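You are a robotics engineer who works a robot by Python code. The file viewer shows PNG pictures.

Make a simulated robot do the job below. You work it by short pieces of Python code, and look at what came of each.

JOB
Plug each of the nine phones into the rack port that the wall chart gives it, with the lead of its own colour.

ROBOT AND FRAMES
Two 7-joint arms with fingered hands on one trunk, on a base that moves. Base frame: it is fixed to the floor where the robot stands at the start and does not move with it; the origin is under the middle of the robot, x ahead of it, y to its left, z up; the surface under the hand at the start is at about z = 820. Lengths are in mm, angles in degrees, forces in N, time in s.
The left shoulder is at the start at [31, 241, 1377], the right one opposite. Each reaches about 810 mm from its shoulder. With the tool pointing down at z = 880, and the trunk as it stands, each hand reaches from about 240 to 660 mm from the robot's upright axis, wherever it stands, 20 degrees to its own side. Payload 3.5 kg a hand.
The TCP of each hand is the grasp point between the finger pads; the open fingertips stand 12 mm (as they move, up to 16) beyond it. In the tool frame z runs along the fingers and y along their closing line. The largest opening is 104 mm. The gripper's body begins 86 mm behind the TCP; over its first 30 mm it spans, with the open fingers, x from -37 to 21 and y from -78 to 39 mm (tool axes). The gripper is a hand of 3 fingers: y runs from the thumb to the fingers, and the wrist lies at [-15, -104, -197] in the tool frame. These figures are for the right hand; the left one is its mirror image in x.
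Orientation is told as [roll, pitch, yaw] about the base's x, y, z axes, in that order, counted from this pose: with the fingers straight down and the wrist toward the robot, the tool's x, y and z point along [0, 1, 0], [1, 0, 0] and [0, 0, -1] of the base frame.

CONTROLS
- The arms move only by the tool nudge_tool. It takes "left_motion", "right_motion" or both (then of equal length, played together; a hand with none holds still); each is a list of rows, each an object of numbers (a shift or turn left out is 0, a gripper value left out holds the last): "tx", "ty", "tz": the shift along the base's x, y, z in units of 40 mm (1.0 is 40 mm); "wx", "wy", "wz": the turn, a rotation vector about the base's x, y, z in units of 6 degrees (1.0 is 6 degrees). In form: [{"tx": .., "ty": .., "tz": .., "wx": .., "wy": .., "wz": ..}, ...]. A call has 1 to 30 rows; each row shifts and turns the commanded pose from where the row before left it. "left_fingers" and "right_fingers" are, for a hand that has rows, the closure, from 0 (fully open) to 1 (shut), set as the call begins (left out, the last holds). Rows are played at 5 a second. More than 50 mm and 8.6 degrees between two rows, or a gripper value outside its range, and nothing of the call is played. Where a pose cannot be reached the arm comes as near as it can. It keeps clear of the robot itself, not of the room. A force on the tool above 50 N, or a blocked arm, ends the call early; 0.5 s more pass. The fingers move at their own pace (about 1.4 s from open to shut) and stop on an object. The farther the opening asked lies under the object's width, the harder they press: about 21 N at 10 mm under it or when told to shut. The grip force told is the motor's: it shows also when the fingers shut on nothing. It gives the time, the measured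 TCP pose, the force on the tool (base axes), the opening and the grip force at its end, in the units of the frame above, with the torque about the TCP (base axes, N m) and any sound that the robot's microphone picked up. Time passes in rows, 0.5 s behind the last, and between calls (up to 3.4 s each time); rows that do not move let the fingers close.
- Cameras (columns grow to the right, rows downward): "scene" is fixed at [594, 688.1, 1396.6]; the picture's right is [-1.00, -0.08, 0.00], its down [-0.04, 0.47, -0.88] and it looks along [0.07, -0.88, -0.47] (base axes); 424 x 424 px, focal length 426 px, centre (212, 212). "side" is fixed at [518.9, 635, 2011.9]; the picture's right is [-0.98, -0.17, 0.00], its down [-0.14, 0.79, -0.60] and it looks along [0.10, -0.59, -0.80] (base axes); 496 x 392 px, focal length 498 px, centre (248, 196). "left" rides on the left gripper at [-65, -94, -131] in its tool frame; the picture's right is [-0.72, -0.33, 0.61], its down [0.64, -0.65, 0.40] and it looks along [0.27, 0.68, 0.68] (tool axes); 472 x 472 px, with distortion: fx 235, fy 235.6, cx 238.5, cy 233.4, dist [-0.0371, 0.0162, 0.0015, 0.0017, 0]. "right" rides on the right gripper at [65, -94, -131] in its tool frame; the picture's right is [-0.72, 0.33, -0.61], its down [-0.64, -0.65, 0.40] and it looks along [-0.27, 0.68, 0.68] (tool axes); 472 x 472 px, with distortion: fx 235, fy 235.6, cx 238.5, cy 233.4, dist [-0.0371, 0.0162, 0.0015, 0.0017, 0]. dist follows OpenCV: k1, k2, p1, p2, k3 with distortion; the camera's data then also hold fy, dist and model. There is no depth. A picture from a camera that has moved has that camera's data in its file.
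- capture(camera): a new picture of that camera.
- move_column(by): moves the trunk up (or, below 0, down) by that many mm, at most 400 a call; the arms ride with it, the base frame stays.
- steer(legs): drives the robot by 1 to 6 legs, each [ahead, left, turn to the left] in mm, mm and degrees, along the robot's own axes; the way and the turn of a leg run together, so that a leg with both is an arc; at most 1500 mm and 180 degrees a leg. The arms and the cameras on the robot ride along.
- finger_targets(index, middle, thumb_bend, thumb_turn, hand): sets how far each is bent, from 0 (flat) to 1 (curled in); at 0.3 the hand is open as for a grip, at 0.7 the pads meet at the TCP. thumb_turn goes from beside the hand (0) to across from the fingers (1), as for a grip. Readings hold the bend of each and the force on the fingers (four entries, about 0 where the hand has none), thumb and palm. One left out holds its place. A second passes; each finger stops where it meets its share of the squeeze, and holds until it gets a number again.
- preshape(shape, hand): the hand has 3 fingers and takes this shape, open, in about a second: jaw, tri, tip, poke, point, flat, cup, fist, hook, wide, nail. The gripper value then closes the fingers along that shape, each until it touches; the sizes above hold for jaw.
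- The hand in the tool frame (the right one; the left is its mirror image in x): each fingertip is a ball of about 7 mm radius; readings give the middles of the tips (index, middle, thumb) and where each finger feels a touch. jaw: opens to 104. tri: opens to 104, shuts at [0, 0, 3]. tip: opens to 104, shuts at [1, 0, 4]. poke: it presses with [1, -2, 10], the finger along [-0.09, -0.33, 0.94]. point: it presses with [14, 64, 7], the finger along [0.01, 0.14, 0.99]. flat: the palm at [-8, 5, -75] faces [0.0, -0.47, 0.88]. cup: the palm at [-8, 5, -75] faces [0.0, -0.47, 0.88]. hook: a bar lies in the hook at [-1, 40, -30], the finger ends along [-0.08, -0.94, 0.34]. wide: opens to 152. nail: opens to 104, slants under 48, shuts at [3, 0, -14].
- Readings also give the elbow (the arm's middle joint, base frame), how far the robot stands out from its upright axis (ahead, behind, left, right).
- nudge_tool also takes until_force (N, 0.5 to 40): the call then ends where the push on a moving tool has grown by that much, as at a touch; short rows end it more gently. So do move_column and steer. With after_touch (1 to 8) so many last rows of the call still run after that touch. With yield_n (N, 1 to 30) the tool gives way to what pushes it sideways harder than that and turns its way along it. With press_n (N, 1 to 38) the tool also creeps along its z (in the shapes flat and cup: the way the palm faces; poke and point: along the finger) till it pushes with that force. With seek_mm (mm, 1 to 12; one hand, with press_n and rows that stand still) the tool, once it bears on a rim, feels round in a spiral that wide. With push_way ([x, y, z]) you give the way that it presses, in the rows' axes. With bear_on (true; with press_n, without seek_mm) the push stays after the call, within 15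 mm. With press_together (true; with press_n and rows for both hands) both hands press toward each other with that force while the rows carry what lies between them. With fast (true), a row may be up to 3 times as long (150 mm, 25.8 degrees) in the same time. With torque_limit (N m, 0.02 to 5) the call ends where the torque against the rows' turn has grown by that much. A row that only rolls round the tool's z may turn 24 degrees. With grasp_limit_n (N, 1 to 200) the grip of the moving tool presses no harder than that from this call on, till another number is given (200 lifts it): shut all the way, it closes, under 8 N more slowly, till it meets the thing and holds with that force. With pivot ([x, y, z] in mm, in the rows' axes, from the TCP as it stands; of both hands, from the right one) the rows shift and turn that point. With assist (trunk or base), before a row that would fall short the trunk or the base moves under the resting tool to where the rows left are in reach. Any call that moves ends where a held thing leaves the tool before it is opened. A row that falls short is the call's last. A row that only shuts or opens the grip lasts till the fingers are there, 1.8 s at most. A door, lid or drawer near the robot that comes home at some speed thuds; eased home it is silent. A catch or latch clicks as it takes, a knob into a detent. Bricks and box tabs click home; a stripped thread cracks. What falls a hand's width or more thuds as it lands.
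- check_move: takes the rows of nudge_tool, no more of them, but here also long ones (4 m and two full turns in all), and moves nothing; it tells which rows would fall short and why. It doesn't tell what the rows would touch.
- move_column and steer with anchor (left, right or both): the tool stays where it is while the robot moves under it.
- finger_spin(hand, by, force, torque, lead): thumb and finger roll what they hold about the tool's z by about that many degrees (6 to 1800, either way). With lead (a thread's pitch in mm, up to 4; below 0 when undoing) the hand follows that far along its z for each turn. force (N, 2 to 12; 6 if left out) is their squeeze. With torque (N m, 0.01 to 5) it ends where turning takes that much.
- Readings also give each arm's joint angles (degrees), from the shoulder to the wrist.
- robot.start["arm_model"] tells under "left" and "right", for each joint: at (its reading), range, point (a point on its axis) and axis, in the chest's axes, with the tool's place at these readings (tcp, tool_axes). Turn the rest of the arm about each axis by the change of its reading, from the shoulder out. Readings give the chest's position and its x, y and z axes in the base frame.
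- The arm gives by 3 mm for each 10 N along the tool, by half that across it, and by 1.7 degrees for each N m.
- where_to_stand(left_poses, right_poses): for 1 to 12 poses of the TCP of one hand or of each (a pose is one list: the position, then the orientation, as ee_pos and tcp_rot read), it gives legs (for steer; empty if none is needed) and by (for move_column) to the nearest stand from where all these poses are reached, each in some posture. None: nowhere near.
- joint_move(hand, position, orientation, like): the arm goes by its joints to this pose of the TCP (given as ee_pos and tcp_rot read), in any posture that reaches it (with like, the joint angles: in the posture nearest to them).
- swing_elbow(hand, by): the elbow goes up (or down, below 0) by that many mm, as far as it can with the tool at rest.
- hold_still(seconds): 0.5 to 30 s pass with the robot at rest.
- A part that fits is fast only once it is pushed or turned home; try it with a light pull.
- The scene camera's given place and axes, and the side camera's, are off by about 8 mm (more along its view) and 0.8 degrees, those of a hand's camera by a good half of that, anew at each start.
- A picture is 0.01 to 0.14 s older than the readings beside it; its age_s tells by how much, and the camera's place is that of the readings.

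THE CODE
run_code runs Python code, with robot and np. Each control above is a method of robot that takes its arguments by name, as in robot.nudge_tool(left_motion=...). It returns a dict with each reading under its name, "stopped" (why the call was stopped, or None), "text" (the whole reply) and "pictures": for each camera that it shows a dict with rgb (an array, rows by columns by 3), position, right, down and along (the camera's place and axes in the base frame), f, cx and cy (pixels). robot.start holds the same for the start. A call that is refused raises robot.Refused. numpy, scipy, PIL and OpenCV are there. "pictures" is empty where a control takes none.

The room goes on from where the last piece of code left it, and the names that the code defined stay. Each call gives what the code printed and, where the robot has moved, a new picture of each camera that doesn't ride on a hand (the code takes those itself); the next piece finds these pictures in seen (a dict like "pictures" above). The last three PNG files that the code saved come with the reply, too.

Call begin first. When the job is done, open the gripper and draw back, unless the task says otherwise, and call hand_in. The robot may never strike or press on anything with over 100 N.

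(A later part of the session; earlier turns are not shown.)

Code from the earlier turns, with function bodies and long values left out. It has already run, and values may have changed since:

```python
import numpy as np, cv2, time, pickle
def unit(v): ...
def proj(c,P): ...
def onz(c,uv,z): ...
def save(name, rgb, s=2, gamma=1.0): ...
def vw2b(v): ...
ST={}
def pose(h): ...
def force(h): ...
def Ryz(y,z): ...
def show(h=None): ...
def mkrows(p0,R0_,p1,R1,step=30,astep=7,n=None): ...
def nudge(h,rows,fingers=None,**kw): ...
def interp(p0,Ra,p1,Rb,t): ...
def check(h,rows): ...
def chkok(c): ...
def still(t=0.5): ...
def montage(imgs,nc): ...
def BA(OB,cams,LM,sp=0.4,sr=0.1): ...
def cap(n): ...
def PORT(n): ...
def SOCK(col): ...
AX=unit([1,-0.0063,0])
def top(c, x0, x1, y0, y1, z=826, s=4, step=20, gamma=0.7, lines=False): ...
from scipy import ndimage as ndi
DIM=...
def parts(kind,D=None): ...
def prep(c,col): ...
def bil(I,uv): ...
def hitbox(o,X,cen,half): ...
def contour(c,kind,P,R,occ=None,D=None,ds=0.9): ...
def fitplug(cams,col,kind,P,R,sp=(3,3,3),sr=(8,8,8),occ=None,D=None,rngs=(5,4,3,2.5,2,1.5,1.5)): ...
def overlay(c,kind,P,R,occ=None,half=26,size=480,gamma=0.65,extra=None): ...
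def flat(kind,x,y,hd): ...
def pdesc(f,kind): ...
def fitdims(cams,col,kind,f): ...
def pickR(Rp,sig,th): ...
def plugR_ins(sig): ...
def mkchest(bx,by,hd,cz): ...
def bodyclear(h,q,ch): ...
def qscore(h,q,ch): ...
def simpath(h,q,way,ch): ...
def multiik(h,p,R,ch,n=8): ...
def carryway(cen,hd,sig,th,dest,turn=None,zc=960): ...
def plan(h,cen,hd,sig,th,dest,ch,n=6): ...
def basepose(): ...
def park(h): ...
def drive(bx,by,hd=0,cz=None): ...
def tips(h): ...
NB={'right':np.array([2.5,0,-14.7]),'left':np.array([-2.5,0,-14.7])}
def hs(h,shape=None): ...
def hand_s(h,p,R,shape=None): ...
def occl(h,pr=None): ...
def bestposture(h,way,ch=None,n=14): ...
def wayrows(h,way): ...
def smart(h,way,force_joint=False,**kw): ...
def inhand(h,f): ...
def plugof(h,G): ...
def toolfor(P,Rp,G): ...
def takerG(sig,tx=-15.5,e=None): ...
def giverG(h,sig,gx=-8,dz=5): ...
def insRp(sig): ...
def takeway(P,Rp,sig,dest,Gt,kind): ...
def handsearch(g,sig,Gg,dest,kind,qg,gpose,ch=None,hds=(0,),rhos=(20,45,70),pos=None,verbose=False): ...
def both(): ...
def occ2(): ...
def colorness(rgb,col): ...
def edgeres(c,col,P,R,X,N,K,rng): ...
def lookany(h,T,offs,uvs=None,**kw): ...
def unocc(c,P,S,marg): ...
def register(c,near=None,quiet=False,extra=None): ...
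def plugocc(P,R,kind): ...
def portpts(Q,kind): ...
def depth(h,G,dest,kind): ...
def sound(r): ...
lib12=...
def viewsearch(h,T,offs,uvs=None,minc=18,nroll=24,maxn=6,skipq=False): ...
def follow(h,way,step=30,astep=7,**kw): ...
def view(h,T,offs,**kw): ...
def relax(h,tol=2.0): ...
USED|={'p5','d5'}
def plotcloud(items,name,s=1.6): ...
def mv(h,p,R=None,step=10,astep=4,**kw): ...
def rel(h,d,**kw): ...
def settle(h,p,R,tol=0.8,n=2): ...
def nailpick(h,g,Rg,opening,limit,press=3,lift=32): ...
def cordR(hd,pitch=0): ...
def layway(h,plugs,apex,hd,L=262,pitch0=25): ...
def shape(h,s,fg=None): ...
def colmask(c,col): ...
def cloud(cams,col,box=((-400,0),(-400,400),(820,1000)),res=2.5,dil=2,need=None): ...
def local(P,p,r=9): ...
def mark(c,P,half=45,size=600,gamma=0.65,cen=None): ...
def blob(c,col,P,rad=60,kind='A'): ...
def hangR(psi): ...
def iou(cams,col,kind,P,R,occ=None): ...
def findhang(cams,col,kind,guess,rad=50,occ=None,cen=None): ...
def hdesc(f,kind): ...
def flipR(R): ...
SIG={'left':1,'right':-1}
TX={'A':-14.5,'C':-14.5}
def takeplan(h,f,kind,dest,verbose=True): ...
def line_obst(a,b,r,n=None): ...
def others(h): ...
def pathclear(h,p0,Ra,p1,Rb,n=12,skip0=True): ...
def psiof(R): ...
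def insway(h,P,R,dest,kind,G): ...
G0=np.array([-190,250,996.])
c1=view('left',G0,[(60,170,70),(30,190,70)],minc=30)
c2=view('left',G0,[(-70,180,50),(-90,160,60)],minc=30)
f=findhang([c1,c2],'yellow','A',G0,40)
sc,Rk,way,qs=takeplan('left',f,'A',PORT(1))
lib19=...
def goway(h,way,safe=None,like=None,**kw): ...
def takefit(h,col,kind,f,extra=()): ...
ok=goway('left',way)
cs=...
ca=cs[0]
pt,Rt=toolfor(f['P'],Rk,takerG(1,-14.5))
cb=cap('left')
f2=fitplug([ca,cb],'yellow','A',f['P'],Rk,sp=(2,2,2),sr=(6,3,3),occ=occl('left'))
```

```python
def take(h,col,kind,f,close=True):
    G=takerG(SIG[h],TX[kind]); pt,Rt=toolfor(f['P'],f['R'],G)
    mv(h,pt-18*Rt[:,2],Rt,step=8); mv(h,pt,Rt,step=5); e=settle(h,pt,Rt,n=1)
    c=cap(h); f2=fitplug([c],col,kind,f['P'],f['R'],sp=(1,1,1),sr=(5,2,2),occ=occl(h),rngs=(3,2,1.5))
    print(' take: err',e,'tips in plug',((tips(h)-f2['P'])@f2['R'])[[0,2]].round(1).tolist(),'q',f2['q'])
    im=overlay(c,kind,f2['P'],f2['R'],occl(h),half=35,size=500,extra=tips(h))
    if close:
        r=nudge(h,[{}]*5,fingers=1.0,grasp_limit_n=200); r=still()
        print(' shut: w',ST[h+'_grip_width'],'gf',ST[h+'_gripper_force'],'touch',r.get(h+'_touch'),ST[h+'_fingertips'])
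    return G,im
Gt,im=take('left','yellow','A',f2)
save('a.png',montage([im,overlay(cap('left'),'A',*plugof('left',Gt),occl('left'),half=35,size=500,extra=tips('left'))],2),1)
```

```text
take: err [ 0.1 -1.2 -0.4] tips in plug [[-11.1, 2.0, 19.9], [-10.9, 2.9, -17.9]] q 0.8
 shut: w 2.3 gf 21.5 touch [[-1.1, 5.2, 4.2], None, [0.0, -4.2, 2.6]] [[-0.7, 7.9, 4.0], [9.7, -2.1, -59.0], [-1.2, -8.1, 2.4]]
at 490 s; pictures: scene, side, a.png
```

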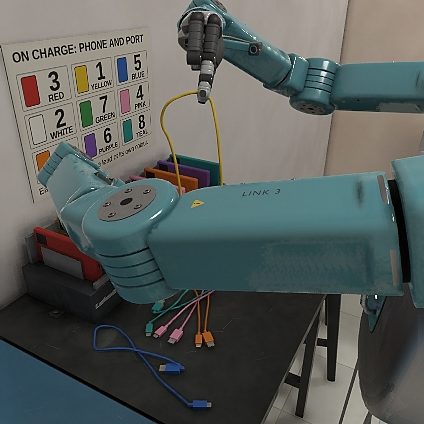

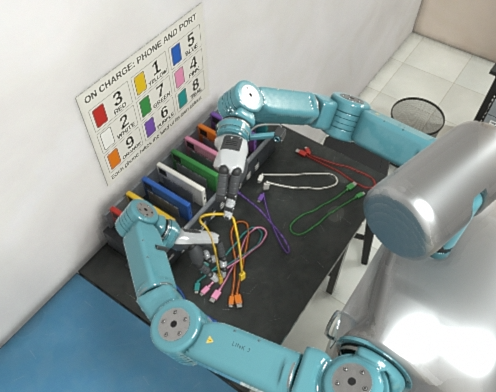

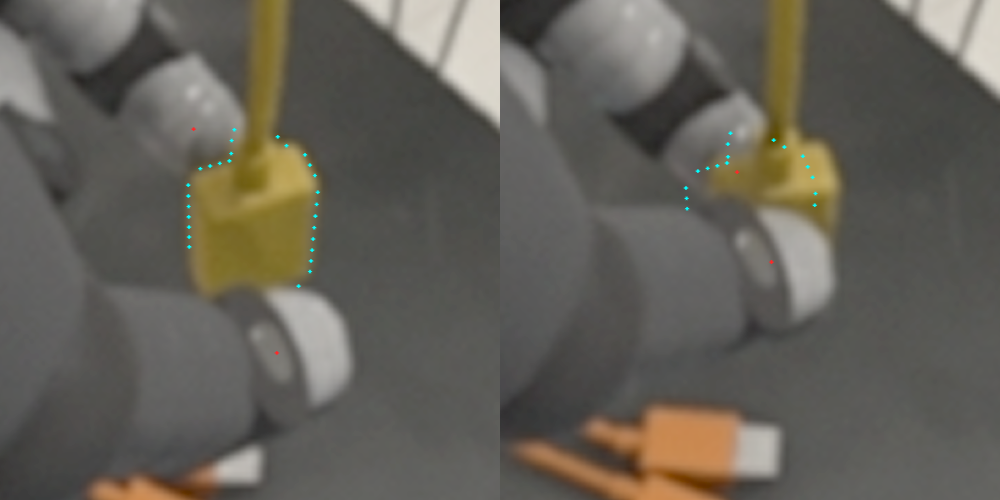

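```python
OBST=np.zeros((0,4))
P_,R_=plugof('left',Gt); way=insway('left',P_,R_,PORT(1),'A',Gt); print(len(way),check('left',wayrows('left',way))['text'][:100])
npre=len(way)-4
follow('left',way[:npre],step=15,astep=5)
w=[(np.array([-180,110,1200.]),cordR(75,35))]; print(pathclear('right',*pose('right'),*w[0]),check('right',wayrows('right',w))['text'][:30]); follow('right',w,step=12,astep=4)
print(pathclear('left',*pose('left'),*way[npre]),pathclear('left',*way[npre],*way[npre+1]))
follow('left',way[npre:npre+2],step=12,astep=4)
w=[(np.array([-140,50,1100.]),cordR(65,25))]; print(pathclear('right',*pose('right'),*w[0]),check('right',wayrows('right',w))['text'][:30]); follow('right',w,step=12,astep=4)
still(); show()
save('a.png',montage([cap(k)['rgb'] for k in ('left','right')],2),1.6,0.75)
```

```text
6 every row is in reach
left fingertips at the last pose, as now bent (base frame): [[799.0, -7.0, 867
(np.float64(253.6290836235098), np.float64(108.21197204765164)) every row is in reach
right fi
(np.float64(124.51676125496988), np.float64(140.94925854886122)) (np.float64(71.96508523253131), np.float64(141.4971017128422))
(np.float64(184.5260428166431), np.float64(115.53133405020262)) every row is in reach
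right fi
left p [-85.  175.4 923. ] y [-0. -1.  0.] z [ 0.77 -0.01 -0.64] F [-0.7  0.3  0. ] w 2.6 gf 20.8 q [  78.   31. -108.  105.    2.  -33.   19.]
right p [-139.    48.1 1104.7] y [0.38 0.82 0.43] z [ 0.18  0.39 -0.9 ] F [-0.3 -0.1 -0.2] w 0.0 gf 20.8 q [ 79.  60. -75. 117.  98. -34. -16.]
at 510 s; pictures: scene, side, a.png
```

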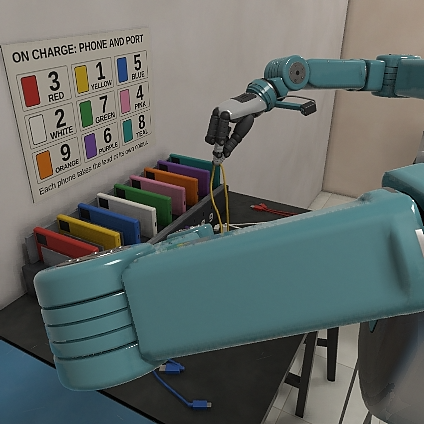

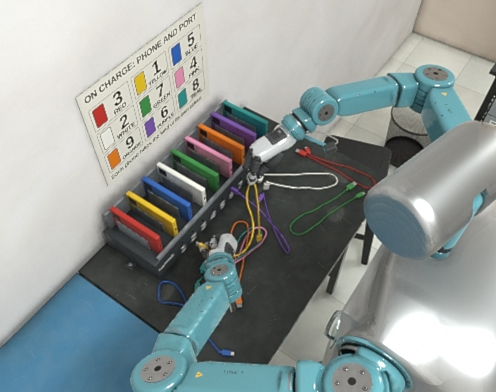

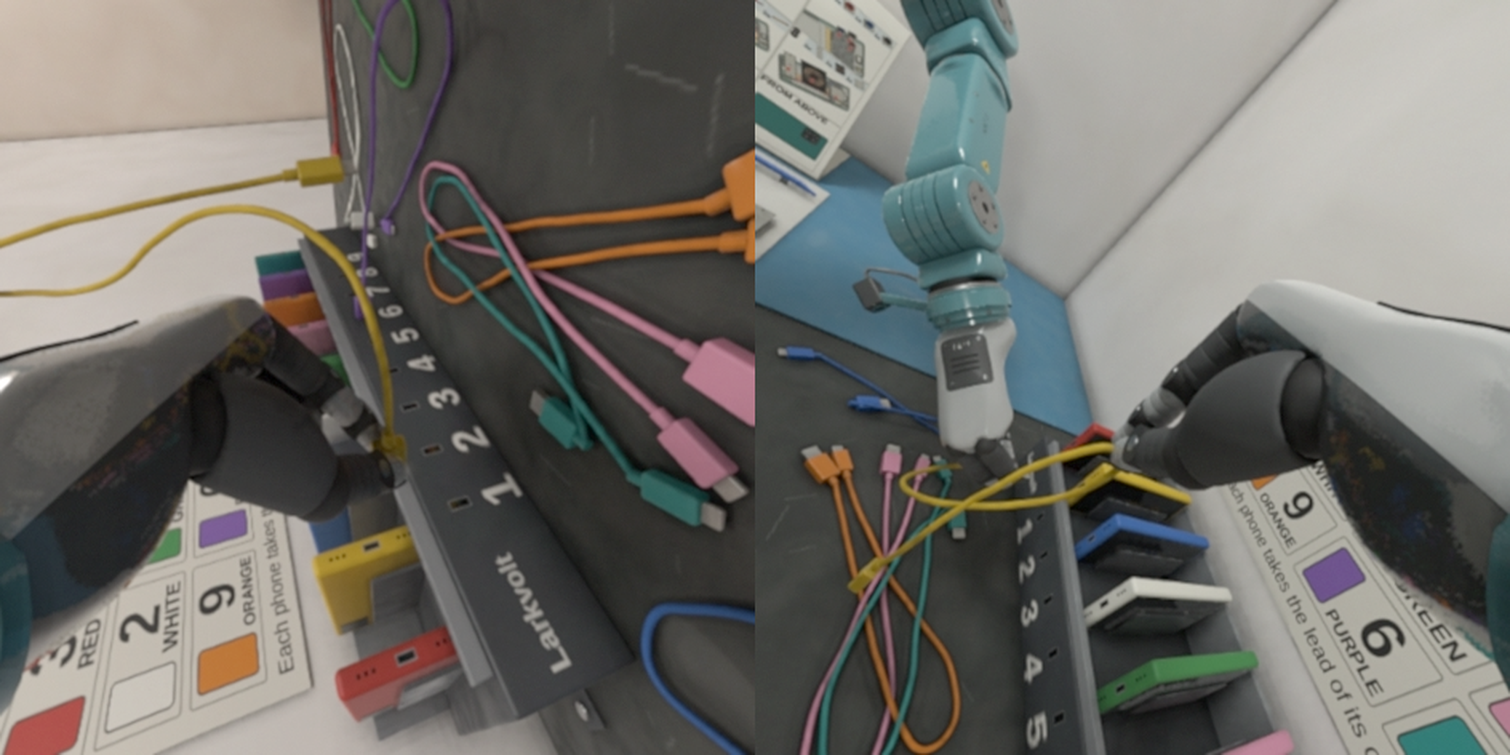

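```python
exec(lib12.replace("P2,r2=arm_s(other(h),qnow(other(h)))","P2,r2=others(h)").replace("maxn=6,skipq=False","maxn=5,filt=None").replace("        P,r=hand_s(h,p,R)\n        if clear(P,r).min()<minc","        if filt is not None and not filt(p,R): continue\n        P,r=hand_s(h,p,R)\n        if clear(P,r).min()<minc").replace("follow(h,way[1:]); still(0.6)","follow(h,way[1:],**VSPEED); still(0.6)"))
VSPEED=dict(step=20,astep=6)
lib20 = r'''
def gripprior(h,G,kind):
    """put the plug's mid plane between the finger balls"""
    t=np.array(ST[h+'_fingertips']); m=(t[0]+t[2])/2; P,R=G; return P+R[:,2]*((m-P)@R[:,2]),R
def measure(h,col,kind,G,dest,cams,sp=(3,3,1),sr=(3,3,8),name='a.png',show_=True):
    P,R=plugof(h,G); cs=[register(k,dest,extra=plugocc(P,R,kind)) for k in cams]; best=[]
    for dx,dy in ((0,0),(3,0),(-3,0),(0,3),(0,-3)):
        if dx and sp[0]<2 or dy and sp[1]<2: continue
        f=fitplug(cs,col,kind,P+R@[dx,dy,0],R,sp=sp,sr=sr,occ=occl(h)); best.append((f['q']-0.002*(dx*dx+dy*dy),f))
    f=max(best,key=lambda x:x[0])[1]; Rm=f['R']
    print(' ',pdesc(f,kind),'tip-dest',(f['tip']-dest).round(1),'balls',((tips(h)-f['P'])@Rm)[[0,2]].round(1).tolist())
    if show_: save(name,montage([overlay(k,kind,f['P'],f['R'],occl(h),half=36,size=520,extra=np.vstack([tips(h)[[0,2]],portpts(dest,kind)])) for k in cs],len(cs)),1)
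    return f,cs
def prepose(h,G,dest,kind,gap): return toolfor(dest-AX*(DIM[kind]['l']+gap),insRp(SIG[h]),G)
'''
open('lib20.py','w').write(lib20); exec(lib20)
dest=PORT(1); Gt=gripprior('left',Gt,'A')
mv('left',*prepose('left',Gt,dest,'A',14),step=10)
T=dest+[-22,0,0]
def filtH(p,R): return p[0]<-40 and np.linalg.norm(p-(dest+[-50,0,0]))<290 and abs(p[1]-dest[1])>55 and p[2]>900
c1=view('right',T,[(-70,-170,90),(-50,-170,110),(-90,-170,70),(-70,-200,120)],filt=filtH); print(c1['position']-T,pose('right')[0])
c2=view('right',T,[(-20,-70,190),(-30,-90,190),(-20,-100,220)],filt=filtH); print(c2['position']-T,pose('right')[0])
f,cs=measure('left','yellow','A',Gt,dest,[c1,c2])
```

```text
[ -67.36 -198.93  124.03] [-170.63  117.13  925.2 ]
[-19.66 -67.78 194.14] [-141.78  105.46  913.7 ]
  register n 4 med 0.38 shift [-1.1 -0.2 -0.9] [ 0.   -0.05 -0.13]
  register: only 1
  cen [-38.8 175.8 865.3] head 2.3 pitch -0.2 roll 90.3 q 0.67 sd [0.2 0.3 0.2 1.3 1.  1.7] tip-dest [-13.8   2.5  -2.6] balls [[-16.8, 1.7, 10.7], [-16.9, 4.1, -6.8]]
at 522 s; pictures: scene, side, a.png
```

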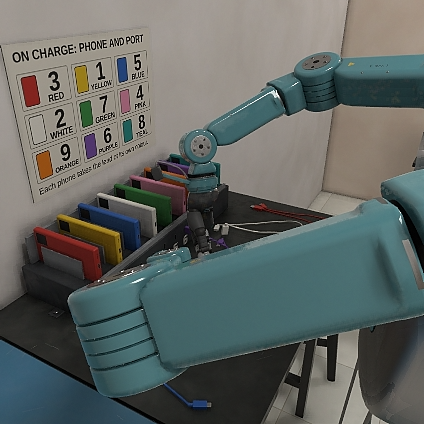

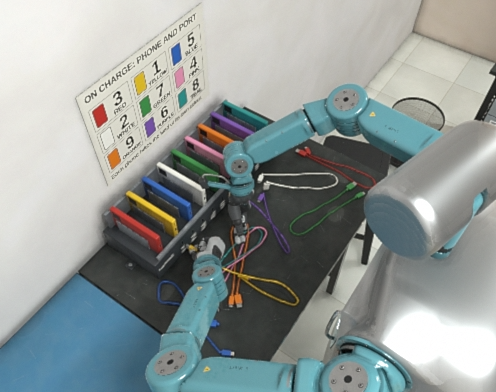

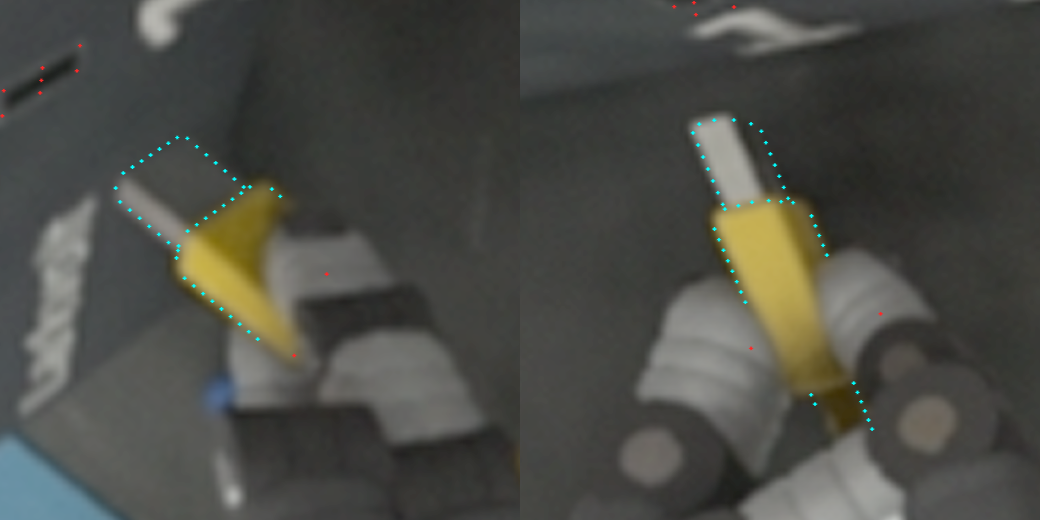

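```python
Gt=inhand('left',f)
mv('left',*prepose('left',Gt,dest,'A',7),step=5,astep=2); still()
cl=register(cap('left'),dest,extra=plugocc(*plugof('left',Gt),'A'))
c2=view('right',T,[(-50,-80,185),(-55,-100,190),(-50,-100,220)],filt=filtH); print(c2['position']-T,pose('right')[0])
f,cs=measure('left','yellow','A',Gt,dest,[c2],sp=(1,0.7,1.5),sr=(1.5,3,1.5))
save('b.png',montage([c2['rgb'],cl['rgb']],2),1.6,0.7)
```

```text
register n 6 med 0.45 shift [-0.4 -0.2 -1. ] [-0.08 -0.06  0.02]
[-53.73 -98.56 191.98] [-157.11  111.1   906.9 ]
  register n 7 med 0.28 shift [-0.7  0.2 -0.4] [ 0.1   0.01 -0.03]
  cen [-32.6 172.5 867.7] head 2.1 pitch -0.0 roll 90.1 q 0.58 sd [0.3 0.8 0.4 1.2 1.2 1.6] tip-dest [-7.5 -0.8 -0.1] balls [[-15.9, 1.9, 8.1], [-15.3, 4.3, -9.4]]
at 525 s; pictures: scene, side, a.png, b.png
```

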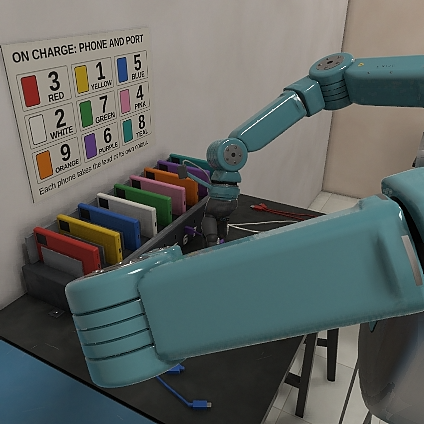

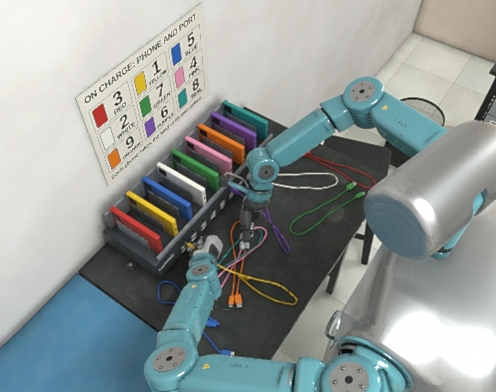

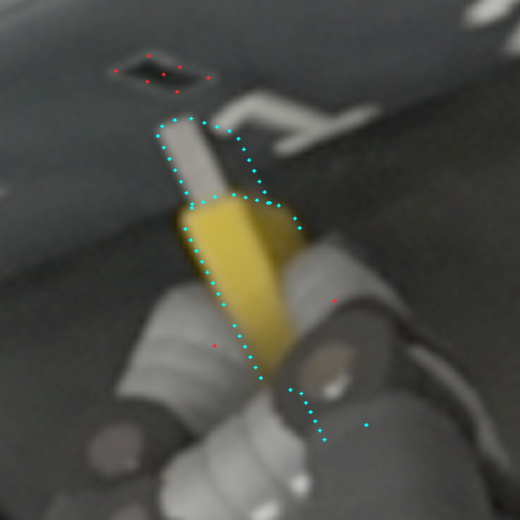

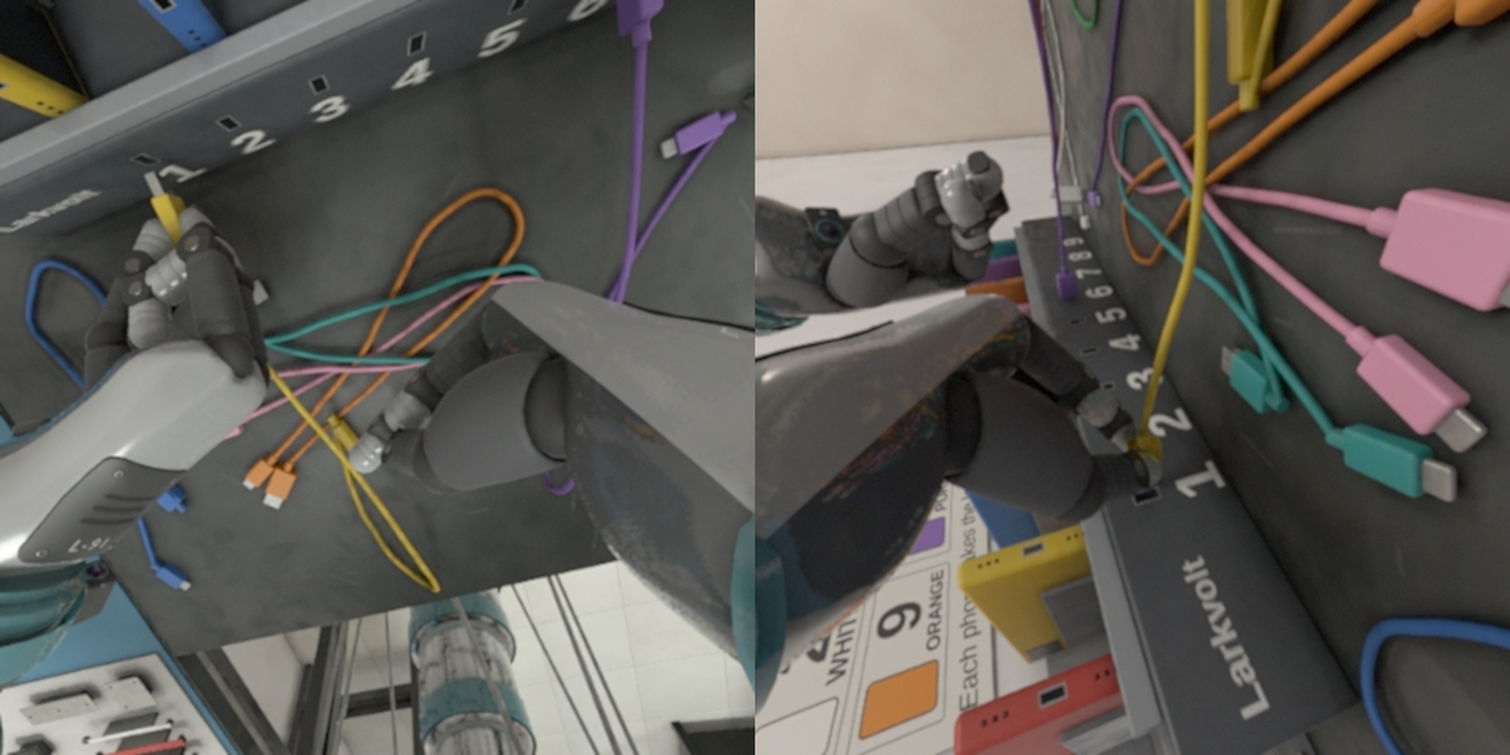

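```python
lib21 = r'''
def depth(h,G,dest,kind): 
    P,R=plugof(h,G); return (P+R[:,0]*DIM[kind]['l']-dest).round(1)
def touchin(h,G,dest,kind,F=3,over=3):
    d=depth(h,G,dest,kind); p0,R0_=pose(h); L=-d[0]+over
    r=nudge(h,mkrows(p0,R0_,p0+AX*L-[0,d[1],d[2]]*np.array(0.0),R0_,n=int(L)+1),until_force=F)
    print(' touch:',depth(h,G,dest,kind),force(h).round(1),'stopped' if r['stopped'] else 'free',r.get('heard') or '')
    return r
def seekin(h,G,dest,kind,F=14,mm=3,n=25):
    r=nudge(h,[{}]*n,press_n=F,seek_mm=mm,push_way=[float(x) for x in vw2b(AX)])
    print(' seek:',depth(h,G,dest,kind),force(h).round(1),'heard',r.get('heard'),'|',r['stopped'],'|',{k:v for k,v in r.items() if 'seek' in k or 'felt' in k})
    return r
'''
open('lib21.py','w').write(lib21); exec(lib21)
Gt=inhand('left',f)
mv('left',*prepose('left',Gt,dest,'A',4),step=4,astep=2); print(settle('left',*prepose('left',Gt,dest,'A',4),tol=0.6,n=1))
touchin('left',Gt,dest,'A')
r=seekin('left',Gt,dest,'A'); print(r['text'][-500:])
c=register(cap('right'),dest,extra=plugocc(dest,insRp(1),'A'))
save('a.png',overlay(c,'A',dest,insRp(1),occl('left'),half=30,size=600),1)
```

```text
[ 1.4 -1.1 -0.8]
 touch: [ 0.8 -0.7  0.1] [-1.8 -0.3  0.1] free 
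 seek: [ 7.4 -1.2 -1.2] [-1.9  0.  -0.9] heard None | stopped in row 25 (left hand): it sank and bears again, or is held from two sides; the commanded pose is now the measured one | {}
oints allow a turn about the tool's z of: [30.0, -70.0]
the left tool went since the first touch: [5.4, -1.9, -1.0]
trunk travel left (down, up): [-356.0, 398.0]
robot x, y, heading: [259.8, 219.1, -24.1]
stands out: [596.0, 240.0, 415.0, 440.0]
chest position: [288.0, 209.2, 1261.6]
chest axes: [[0.9086, -0.4086, -0.0868], [0.4101, 0.912, 0.0], [0.0792, -0.0356, 0.9962]]
stopped in row 25 (left hand): it sank and bears again, or is held from two sides; the commanded pose is now the measured one
  register n 7 med 0.23 shift [-0.6  0.2 -0.4] [ 0.1   0.01 -0.02]
at 535 s; pictures: scene, side, a.png
```

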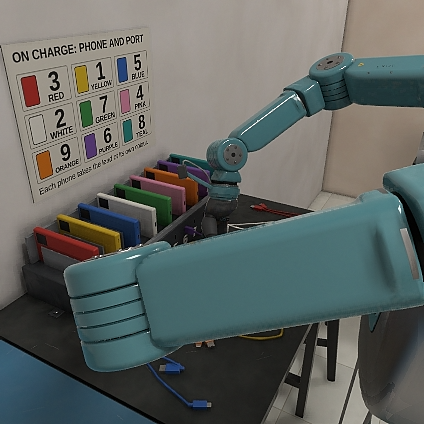

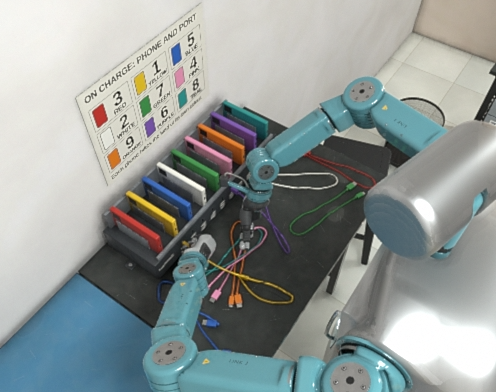

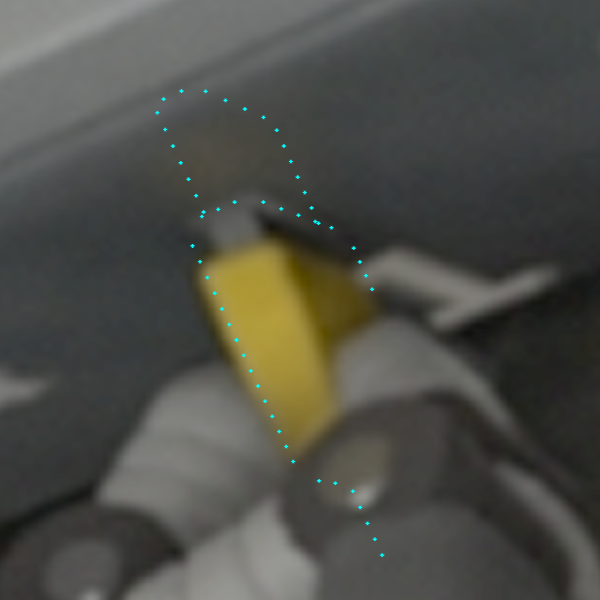

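```python
lib22 = r'''
def pushhome(h,G,dest,kind,Fmax=22,extra=1):
    snap=False; log=[]
    for k in range(14):
        p0,R0_=pose(h); F=force(h); Fa=-(F@AX); lat=F-AX*(F@AX)
        d=AX*(3 if Fa<5 else 2)+np.clip(lat*0.2,-0.7,0.7)*(np.abs(lat)>1.5)
        r=nudge(h,mkrows(p0,R0_,p0+d,R0_,n=2)+[{}]*2); F=force(h); log.append((float(depth(h,G,dest,kind)[0]),round(float(-(F@AX)),1),r.get('heard') or ''))
        if r.get('heard') and ('snap' in r['heard'] or 'click' in r['heard']): snap=True
        if snap:
            if extra<=0: break
            extra-=1
        if -(F@AX)>Fmax or r['stopped']: break
    print(' push:',log,'F',force(h).round(1)); return snap
def relax(h,tol=2.0):
    for k in range(8):
        F=force(h)
        if F@AX>-tol: break
        p0,R0_=pose(h); nudge(h,mkrows(p0,R0_,p0-AX*min(5,-(F@AX)*0.45),R0_,n=2)+[{}]*2)
    return force(h).round(1)
def letgo(h,back=(-60,0,130)):
    relax(h); nudge(h,[{}]*3,fingers=0.82); rel(h,[-12,0,40],step=8); rel(h,np.array(back,float)-[-12,0,40],step=25)
def seated(c,col,kind,dest,sig=1,occ=None):
    f=fitplug([c],col,kind,dest,insRp(sig),sp=(3,.2,.2),sr=(1,1,1),occ=occ); print(' seated? front-dest',(f['P']-dest).round(1),'q',f['q']); return f
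'''
open('lib22.py','w').write(lib22); exec(lib22)
s=pushhome('left',Gt,dest,'A')
c=register(cap('right'),dest,extra=plugocc(dest,insRp(1),'A'))
ims=[overlay(c,'A',dest,insRp(1),occl('left'),half=30,size=500)]
if s:
    letgo('left',(-50,60,130)); USED|={'p0','d0'}; still(); c=register(cap('right'),dest); seated(c,'yellow','A',dest); ims.append(overlay(c,'A',dest,insRp(1),None,half=30,size=500))
save('a.png',montage(ims,2),1); save('b.png',top(c,-370,20,-50,350,824,2.5,40),1)
```

```text
push: [(7.8, 6.9, ''), (8.1, 10.6, ''), (9.1, 13.3, ''), (11.5, 9.5, 'snap'), (12.5, 12.4, '')] F [-12.4   1.2   1. ]
  register n 7 med 0.31 shift [-0.1  0.1 -0.4] [ 0.06  0.04 -0.04]
  register n 6 med 0.22 shift [ 1.1 -0.6 -0.5] [-0.04 -0.   -0.06]
 seated? front-dest [0.1 0.4 0.1] q 0.56
at 548 s; pictures: scene, side, a.png, b.png
```

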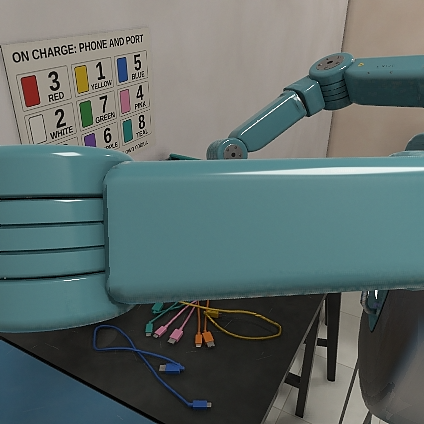

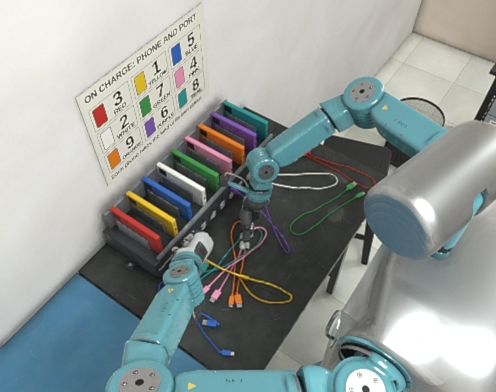

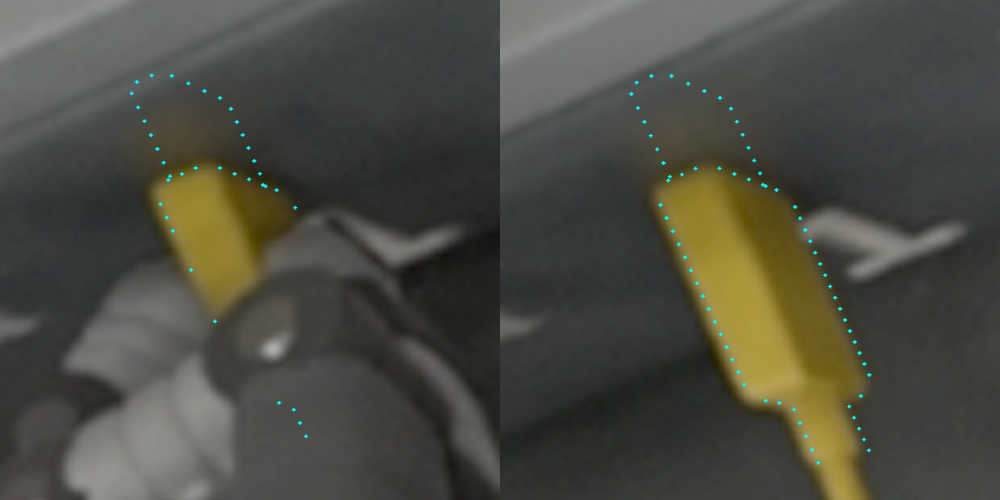

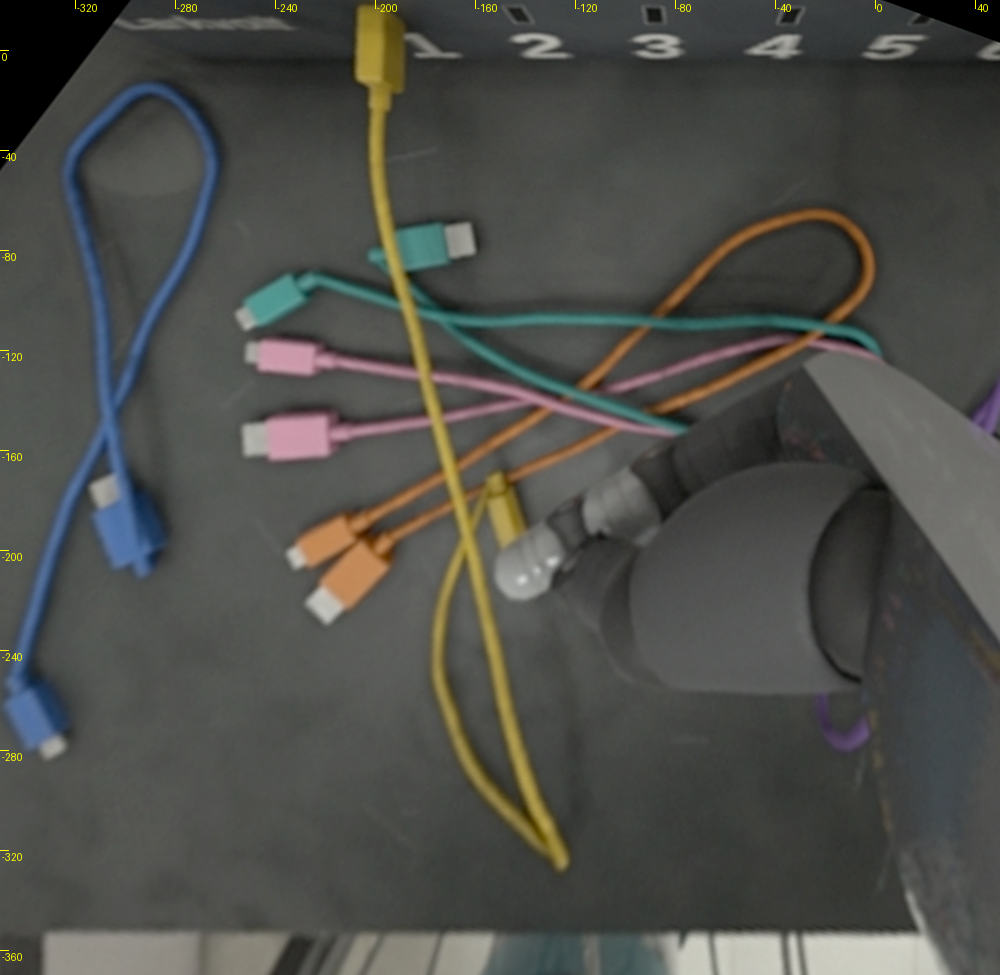

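```python
T=np.array([-250,150,835.])
shape('right','nail',0.85)
c1=view('right',T,[(20,-160,170),(0,-170,190)],minc=35)
c2=view('left',T,[(30,170,170),(0,180,180)],minc=35)
c3=view('right',T,[(60,-20,260),(40,-40,280)],minc=35)
Py=cloud([c1,c2,c3],'yellow',box=((-345,-100),(80,230),(820,900)),res=1.2,dil=0)
plotcloud([('yellow',Py)],'a.png'); save('b.png',montage([k['rgb'] for k in (c1,c2,c3)],3),1.1,0.75)
```

```text
at 559 s; pictures: scene, side, a.png, b.png
```

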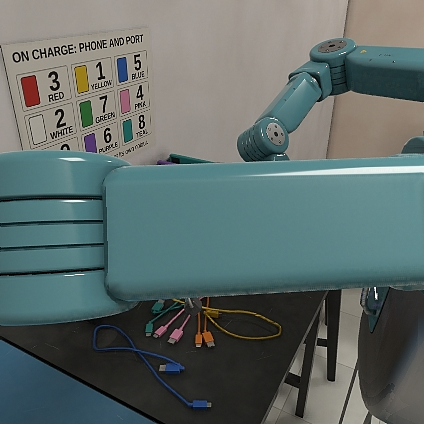

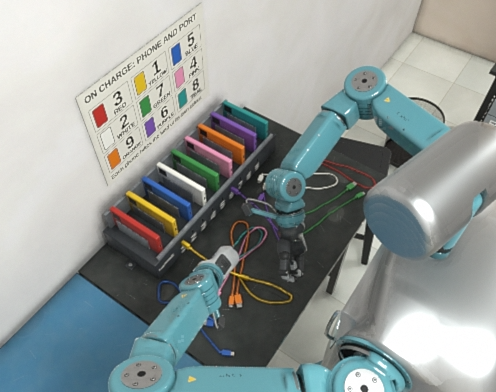

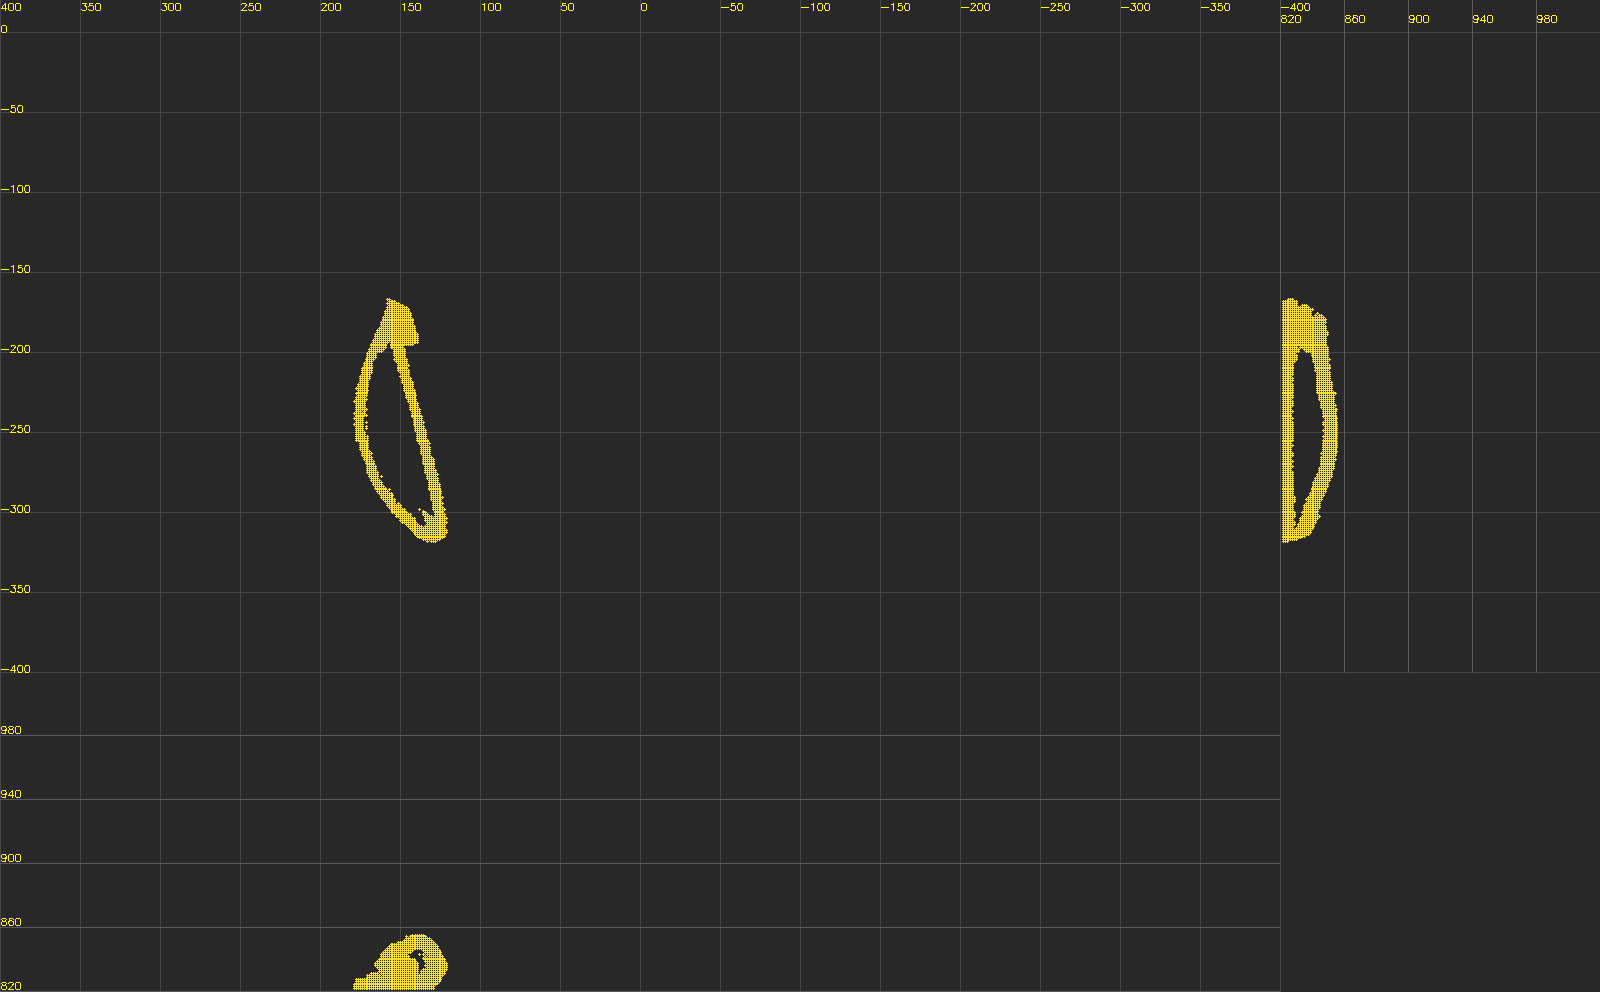

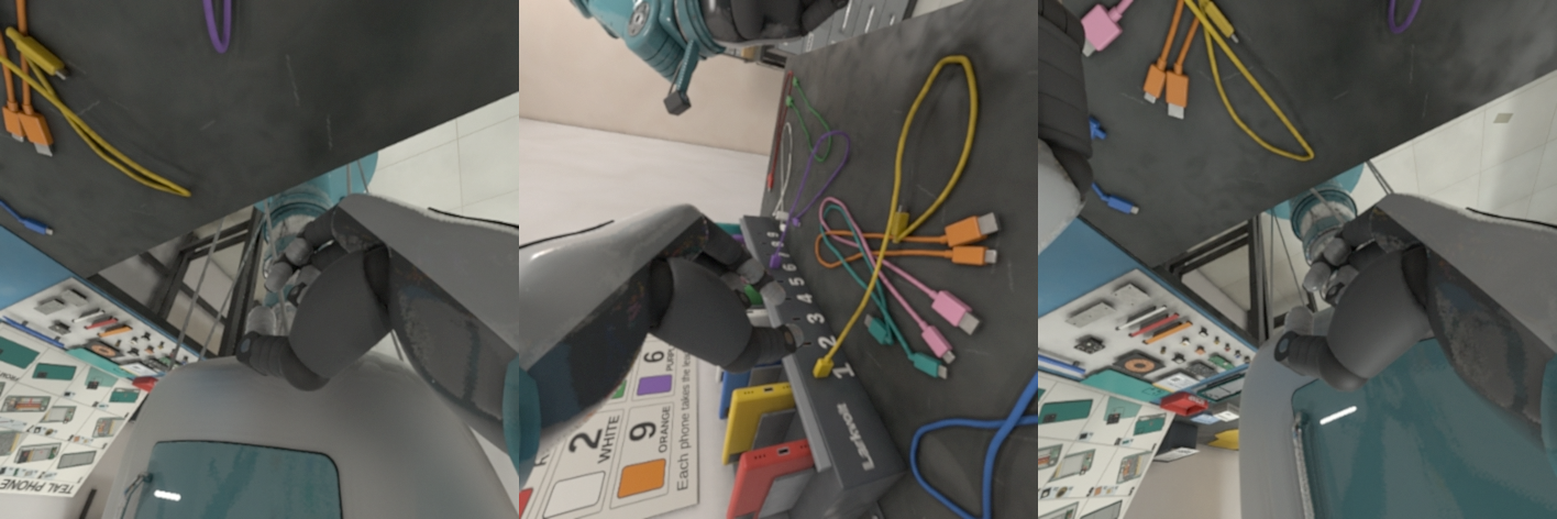

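```python
g,d=local(Py,[-283,128,845]); print(g,d)
def airpinch(h,g,d,sig,opening=18,below=3,limit=14,approach=45):
    d=unit(d); y=unit(np.cross([0,0,1],d)); y=y*np.sign(y@np.array(sig,float)); Rg=Ryz(y,[0,0,-1]); pg=g+[0,0,below]-Rg@NB[h]
    return pg,Rg
pg,Rg=airpinch('right',g,d,[0,1,0])
rel('left',[-20,90,50],step=25)
smart('right',[(pg+[0,0,90],Rg),(pg,Rg),(np.array([-160,140,1150.]),cordR(90,35))],fingers=0.82)
mv('right',pg+[25,0,35],Rg); still(); ca=cap('right')
print(proj(ca,g)); save('a.png',mark(ca,np.vstack([g,tips('right')]),50,600),1)
```

```text
[-283.4   129.38  845.27] [0.91 0.19 0.36]
[197.39 262.35]
at 569 s; pictures: scene, side, a.png
```

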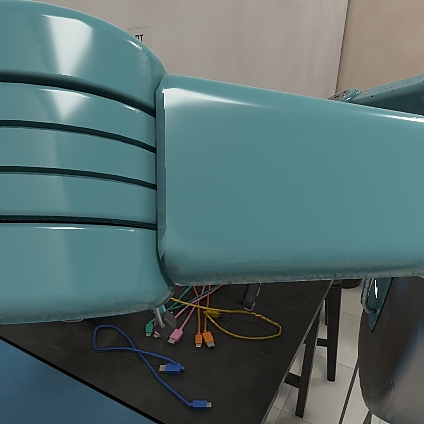

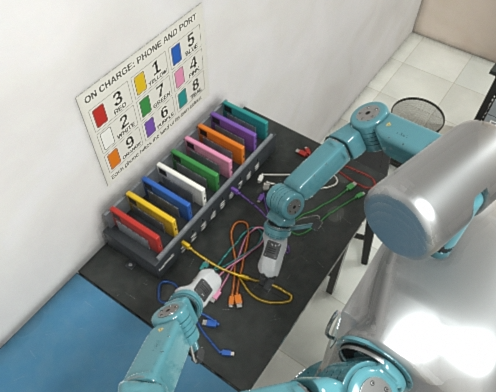

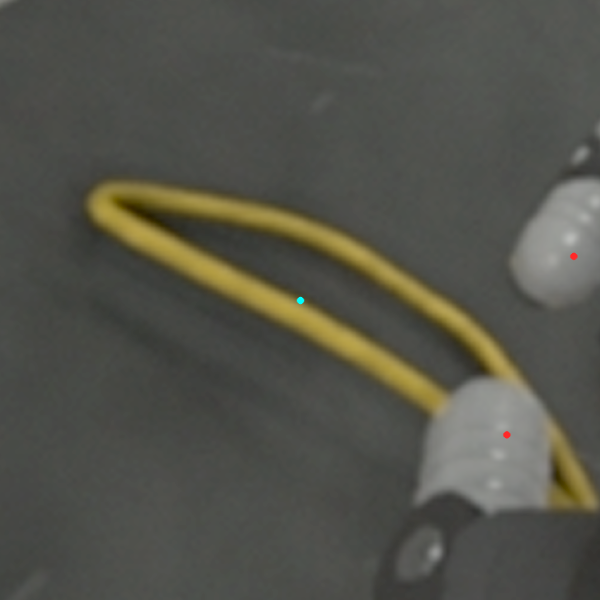

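```python
lib23 = r'''
def snapcord(c,col,g,d,rng=7):
    u=unit(g-c['position']); n=unit(np.cross(u,d)); t=np.arange(-rng,rng+.01,0.25); M=cv2.GaussianBlur(colmask(c,col).astype(np.float32),(0,0),0.7)[...,None]
    w=sum(bil(M,proj(c,g+d*a+t[:,None]*n))[:,0] for a in(-3,-1.5,0,1.5,3))/5
    lab,k=ndi.label(w>0.5)
    if k==0: print(' snap: nothing'); return g
    cs=[(t[lab==i+1]*w[lab==i+1]).sum()/w[lab==i+1].sum() for i in range(k)]; o=min(cs,key=abs); print(' snap',round(o,1),(o*n).round(1)); return g+o*n
def closeon(h,pg,Rg,limit=14):
    mv(h,pg-22*Rg[:,2],Rg,step=12); mv(h,pg,Rg,step=5); e=settle(h,pg,Rg,n=1)
    r=nudge(h,[{}]*7,fingers=1.0,grasp_limit_n=limit); print(' pinch err',e,'gf',ST[h+'_gripper_force'],ST[h+'_fingertips'])
'''
open('lib23.py','w').write(lib23); exec(lib23)
print('elbow to scene cam',np.linalg.norm(np.array(ST['left_elbow'])-[594,688,1397]))
g=snapcord(ca,'yellow',g,d); pg,Rg=airpinch('right',g,d,[0,1,0]); closeon('right',pg,Rg)
rel('right',[5,0,50],step=8); still(); ims=[cap('right')['rgb']]
follow('right',[(np.array([-215,135,1020.]),cordR(95,15)),(np.array([-160,140,1140.]),cordR(90,35))],step=8,astep=2); still(3)
ims+=[cap('right')['rgb']]; print(force('right'))
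save('a.png',montage(ims,2),1.6,0.75)
```

```text
elbow to scene cam 169.7591529196585
 snap 2.4 [ 0.9 -1.9 -1.2]
 pinch err [ 1.   0.5 -0.3] gf 14.1 [[3.3, 3.0, -13.5], [-7.7, -2.9, -58.3], [2.7, -7.1, -15.0]]
[ 0.49 -0.11 -0.3 ]
at 590 s; pictures: scene, side, a.png
```

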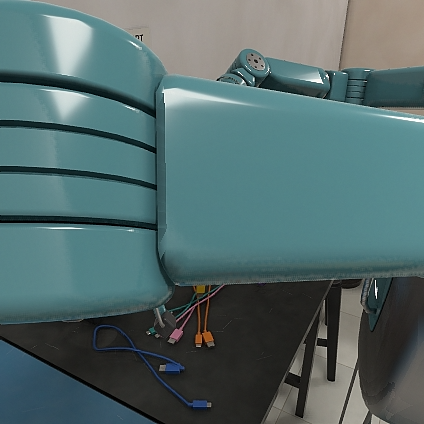

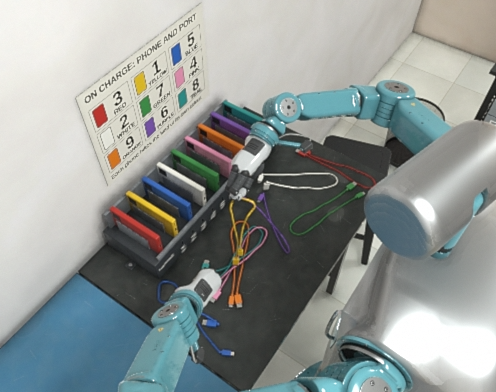

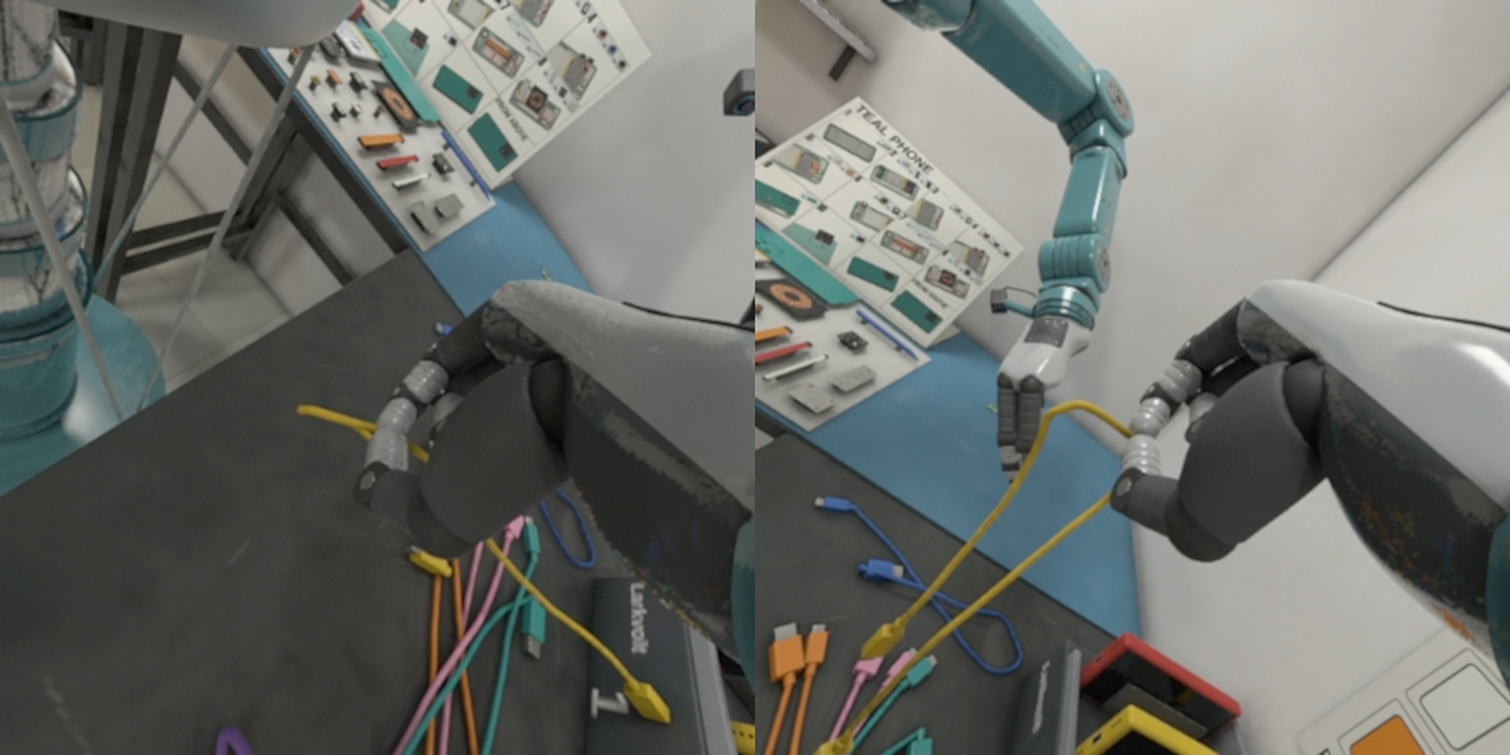

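```python
cr=cap('right'); G0=onz(cr,(80,399),975); print(G0)
ph=pose('right')[0]
OBST=np.vstack([line_obst(G0-[0,0,20],[G0[0],G0[1],ph[2]],12),line_obst(PORT(1)+[-35,0,0],ph,12)])
c1=view('left',G0,[(-20,180,40),(20,180,60),(-60,170,50)],minc=30); cr=cap('right')
f=findhang([c1,cr],'yellow','C',G0,50); print(hdesc(f,'C'))
save('a.png',montage([overlay(k,'C',f['P'],f['R'],None,half=30,size=500) for k in (c1,cr)],2),1)
dest=SOCK('yellow'); sc,Rk,way,qs=takeplan('left',f,'C',dest)
```

```text
[-180.37  139.    975.  ]
cen [-175.5  151.   957.2] X [ 0.02 -0.01 -1.  ] psi 117 q 0.58 sd [0.1 0.2 0.2 3.1 1.  0.6]
  option psi 117 score -99 pair -99 None
  option psi -63 score 34 pair 87 [ 53.  20. -52.  79.  94. -74. -11.]
at 592 s; pictures: scene, side, a.png
```

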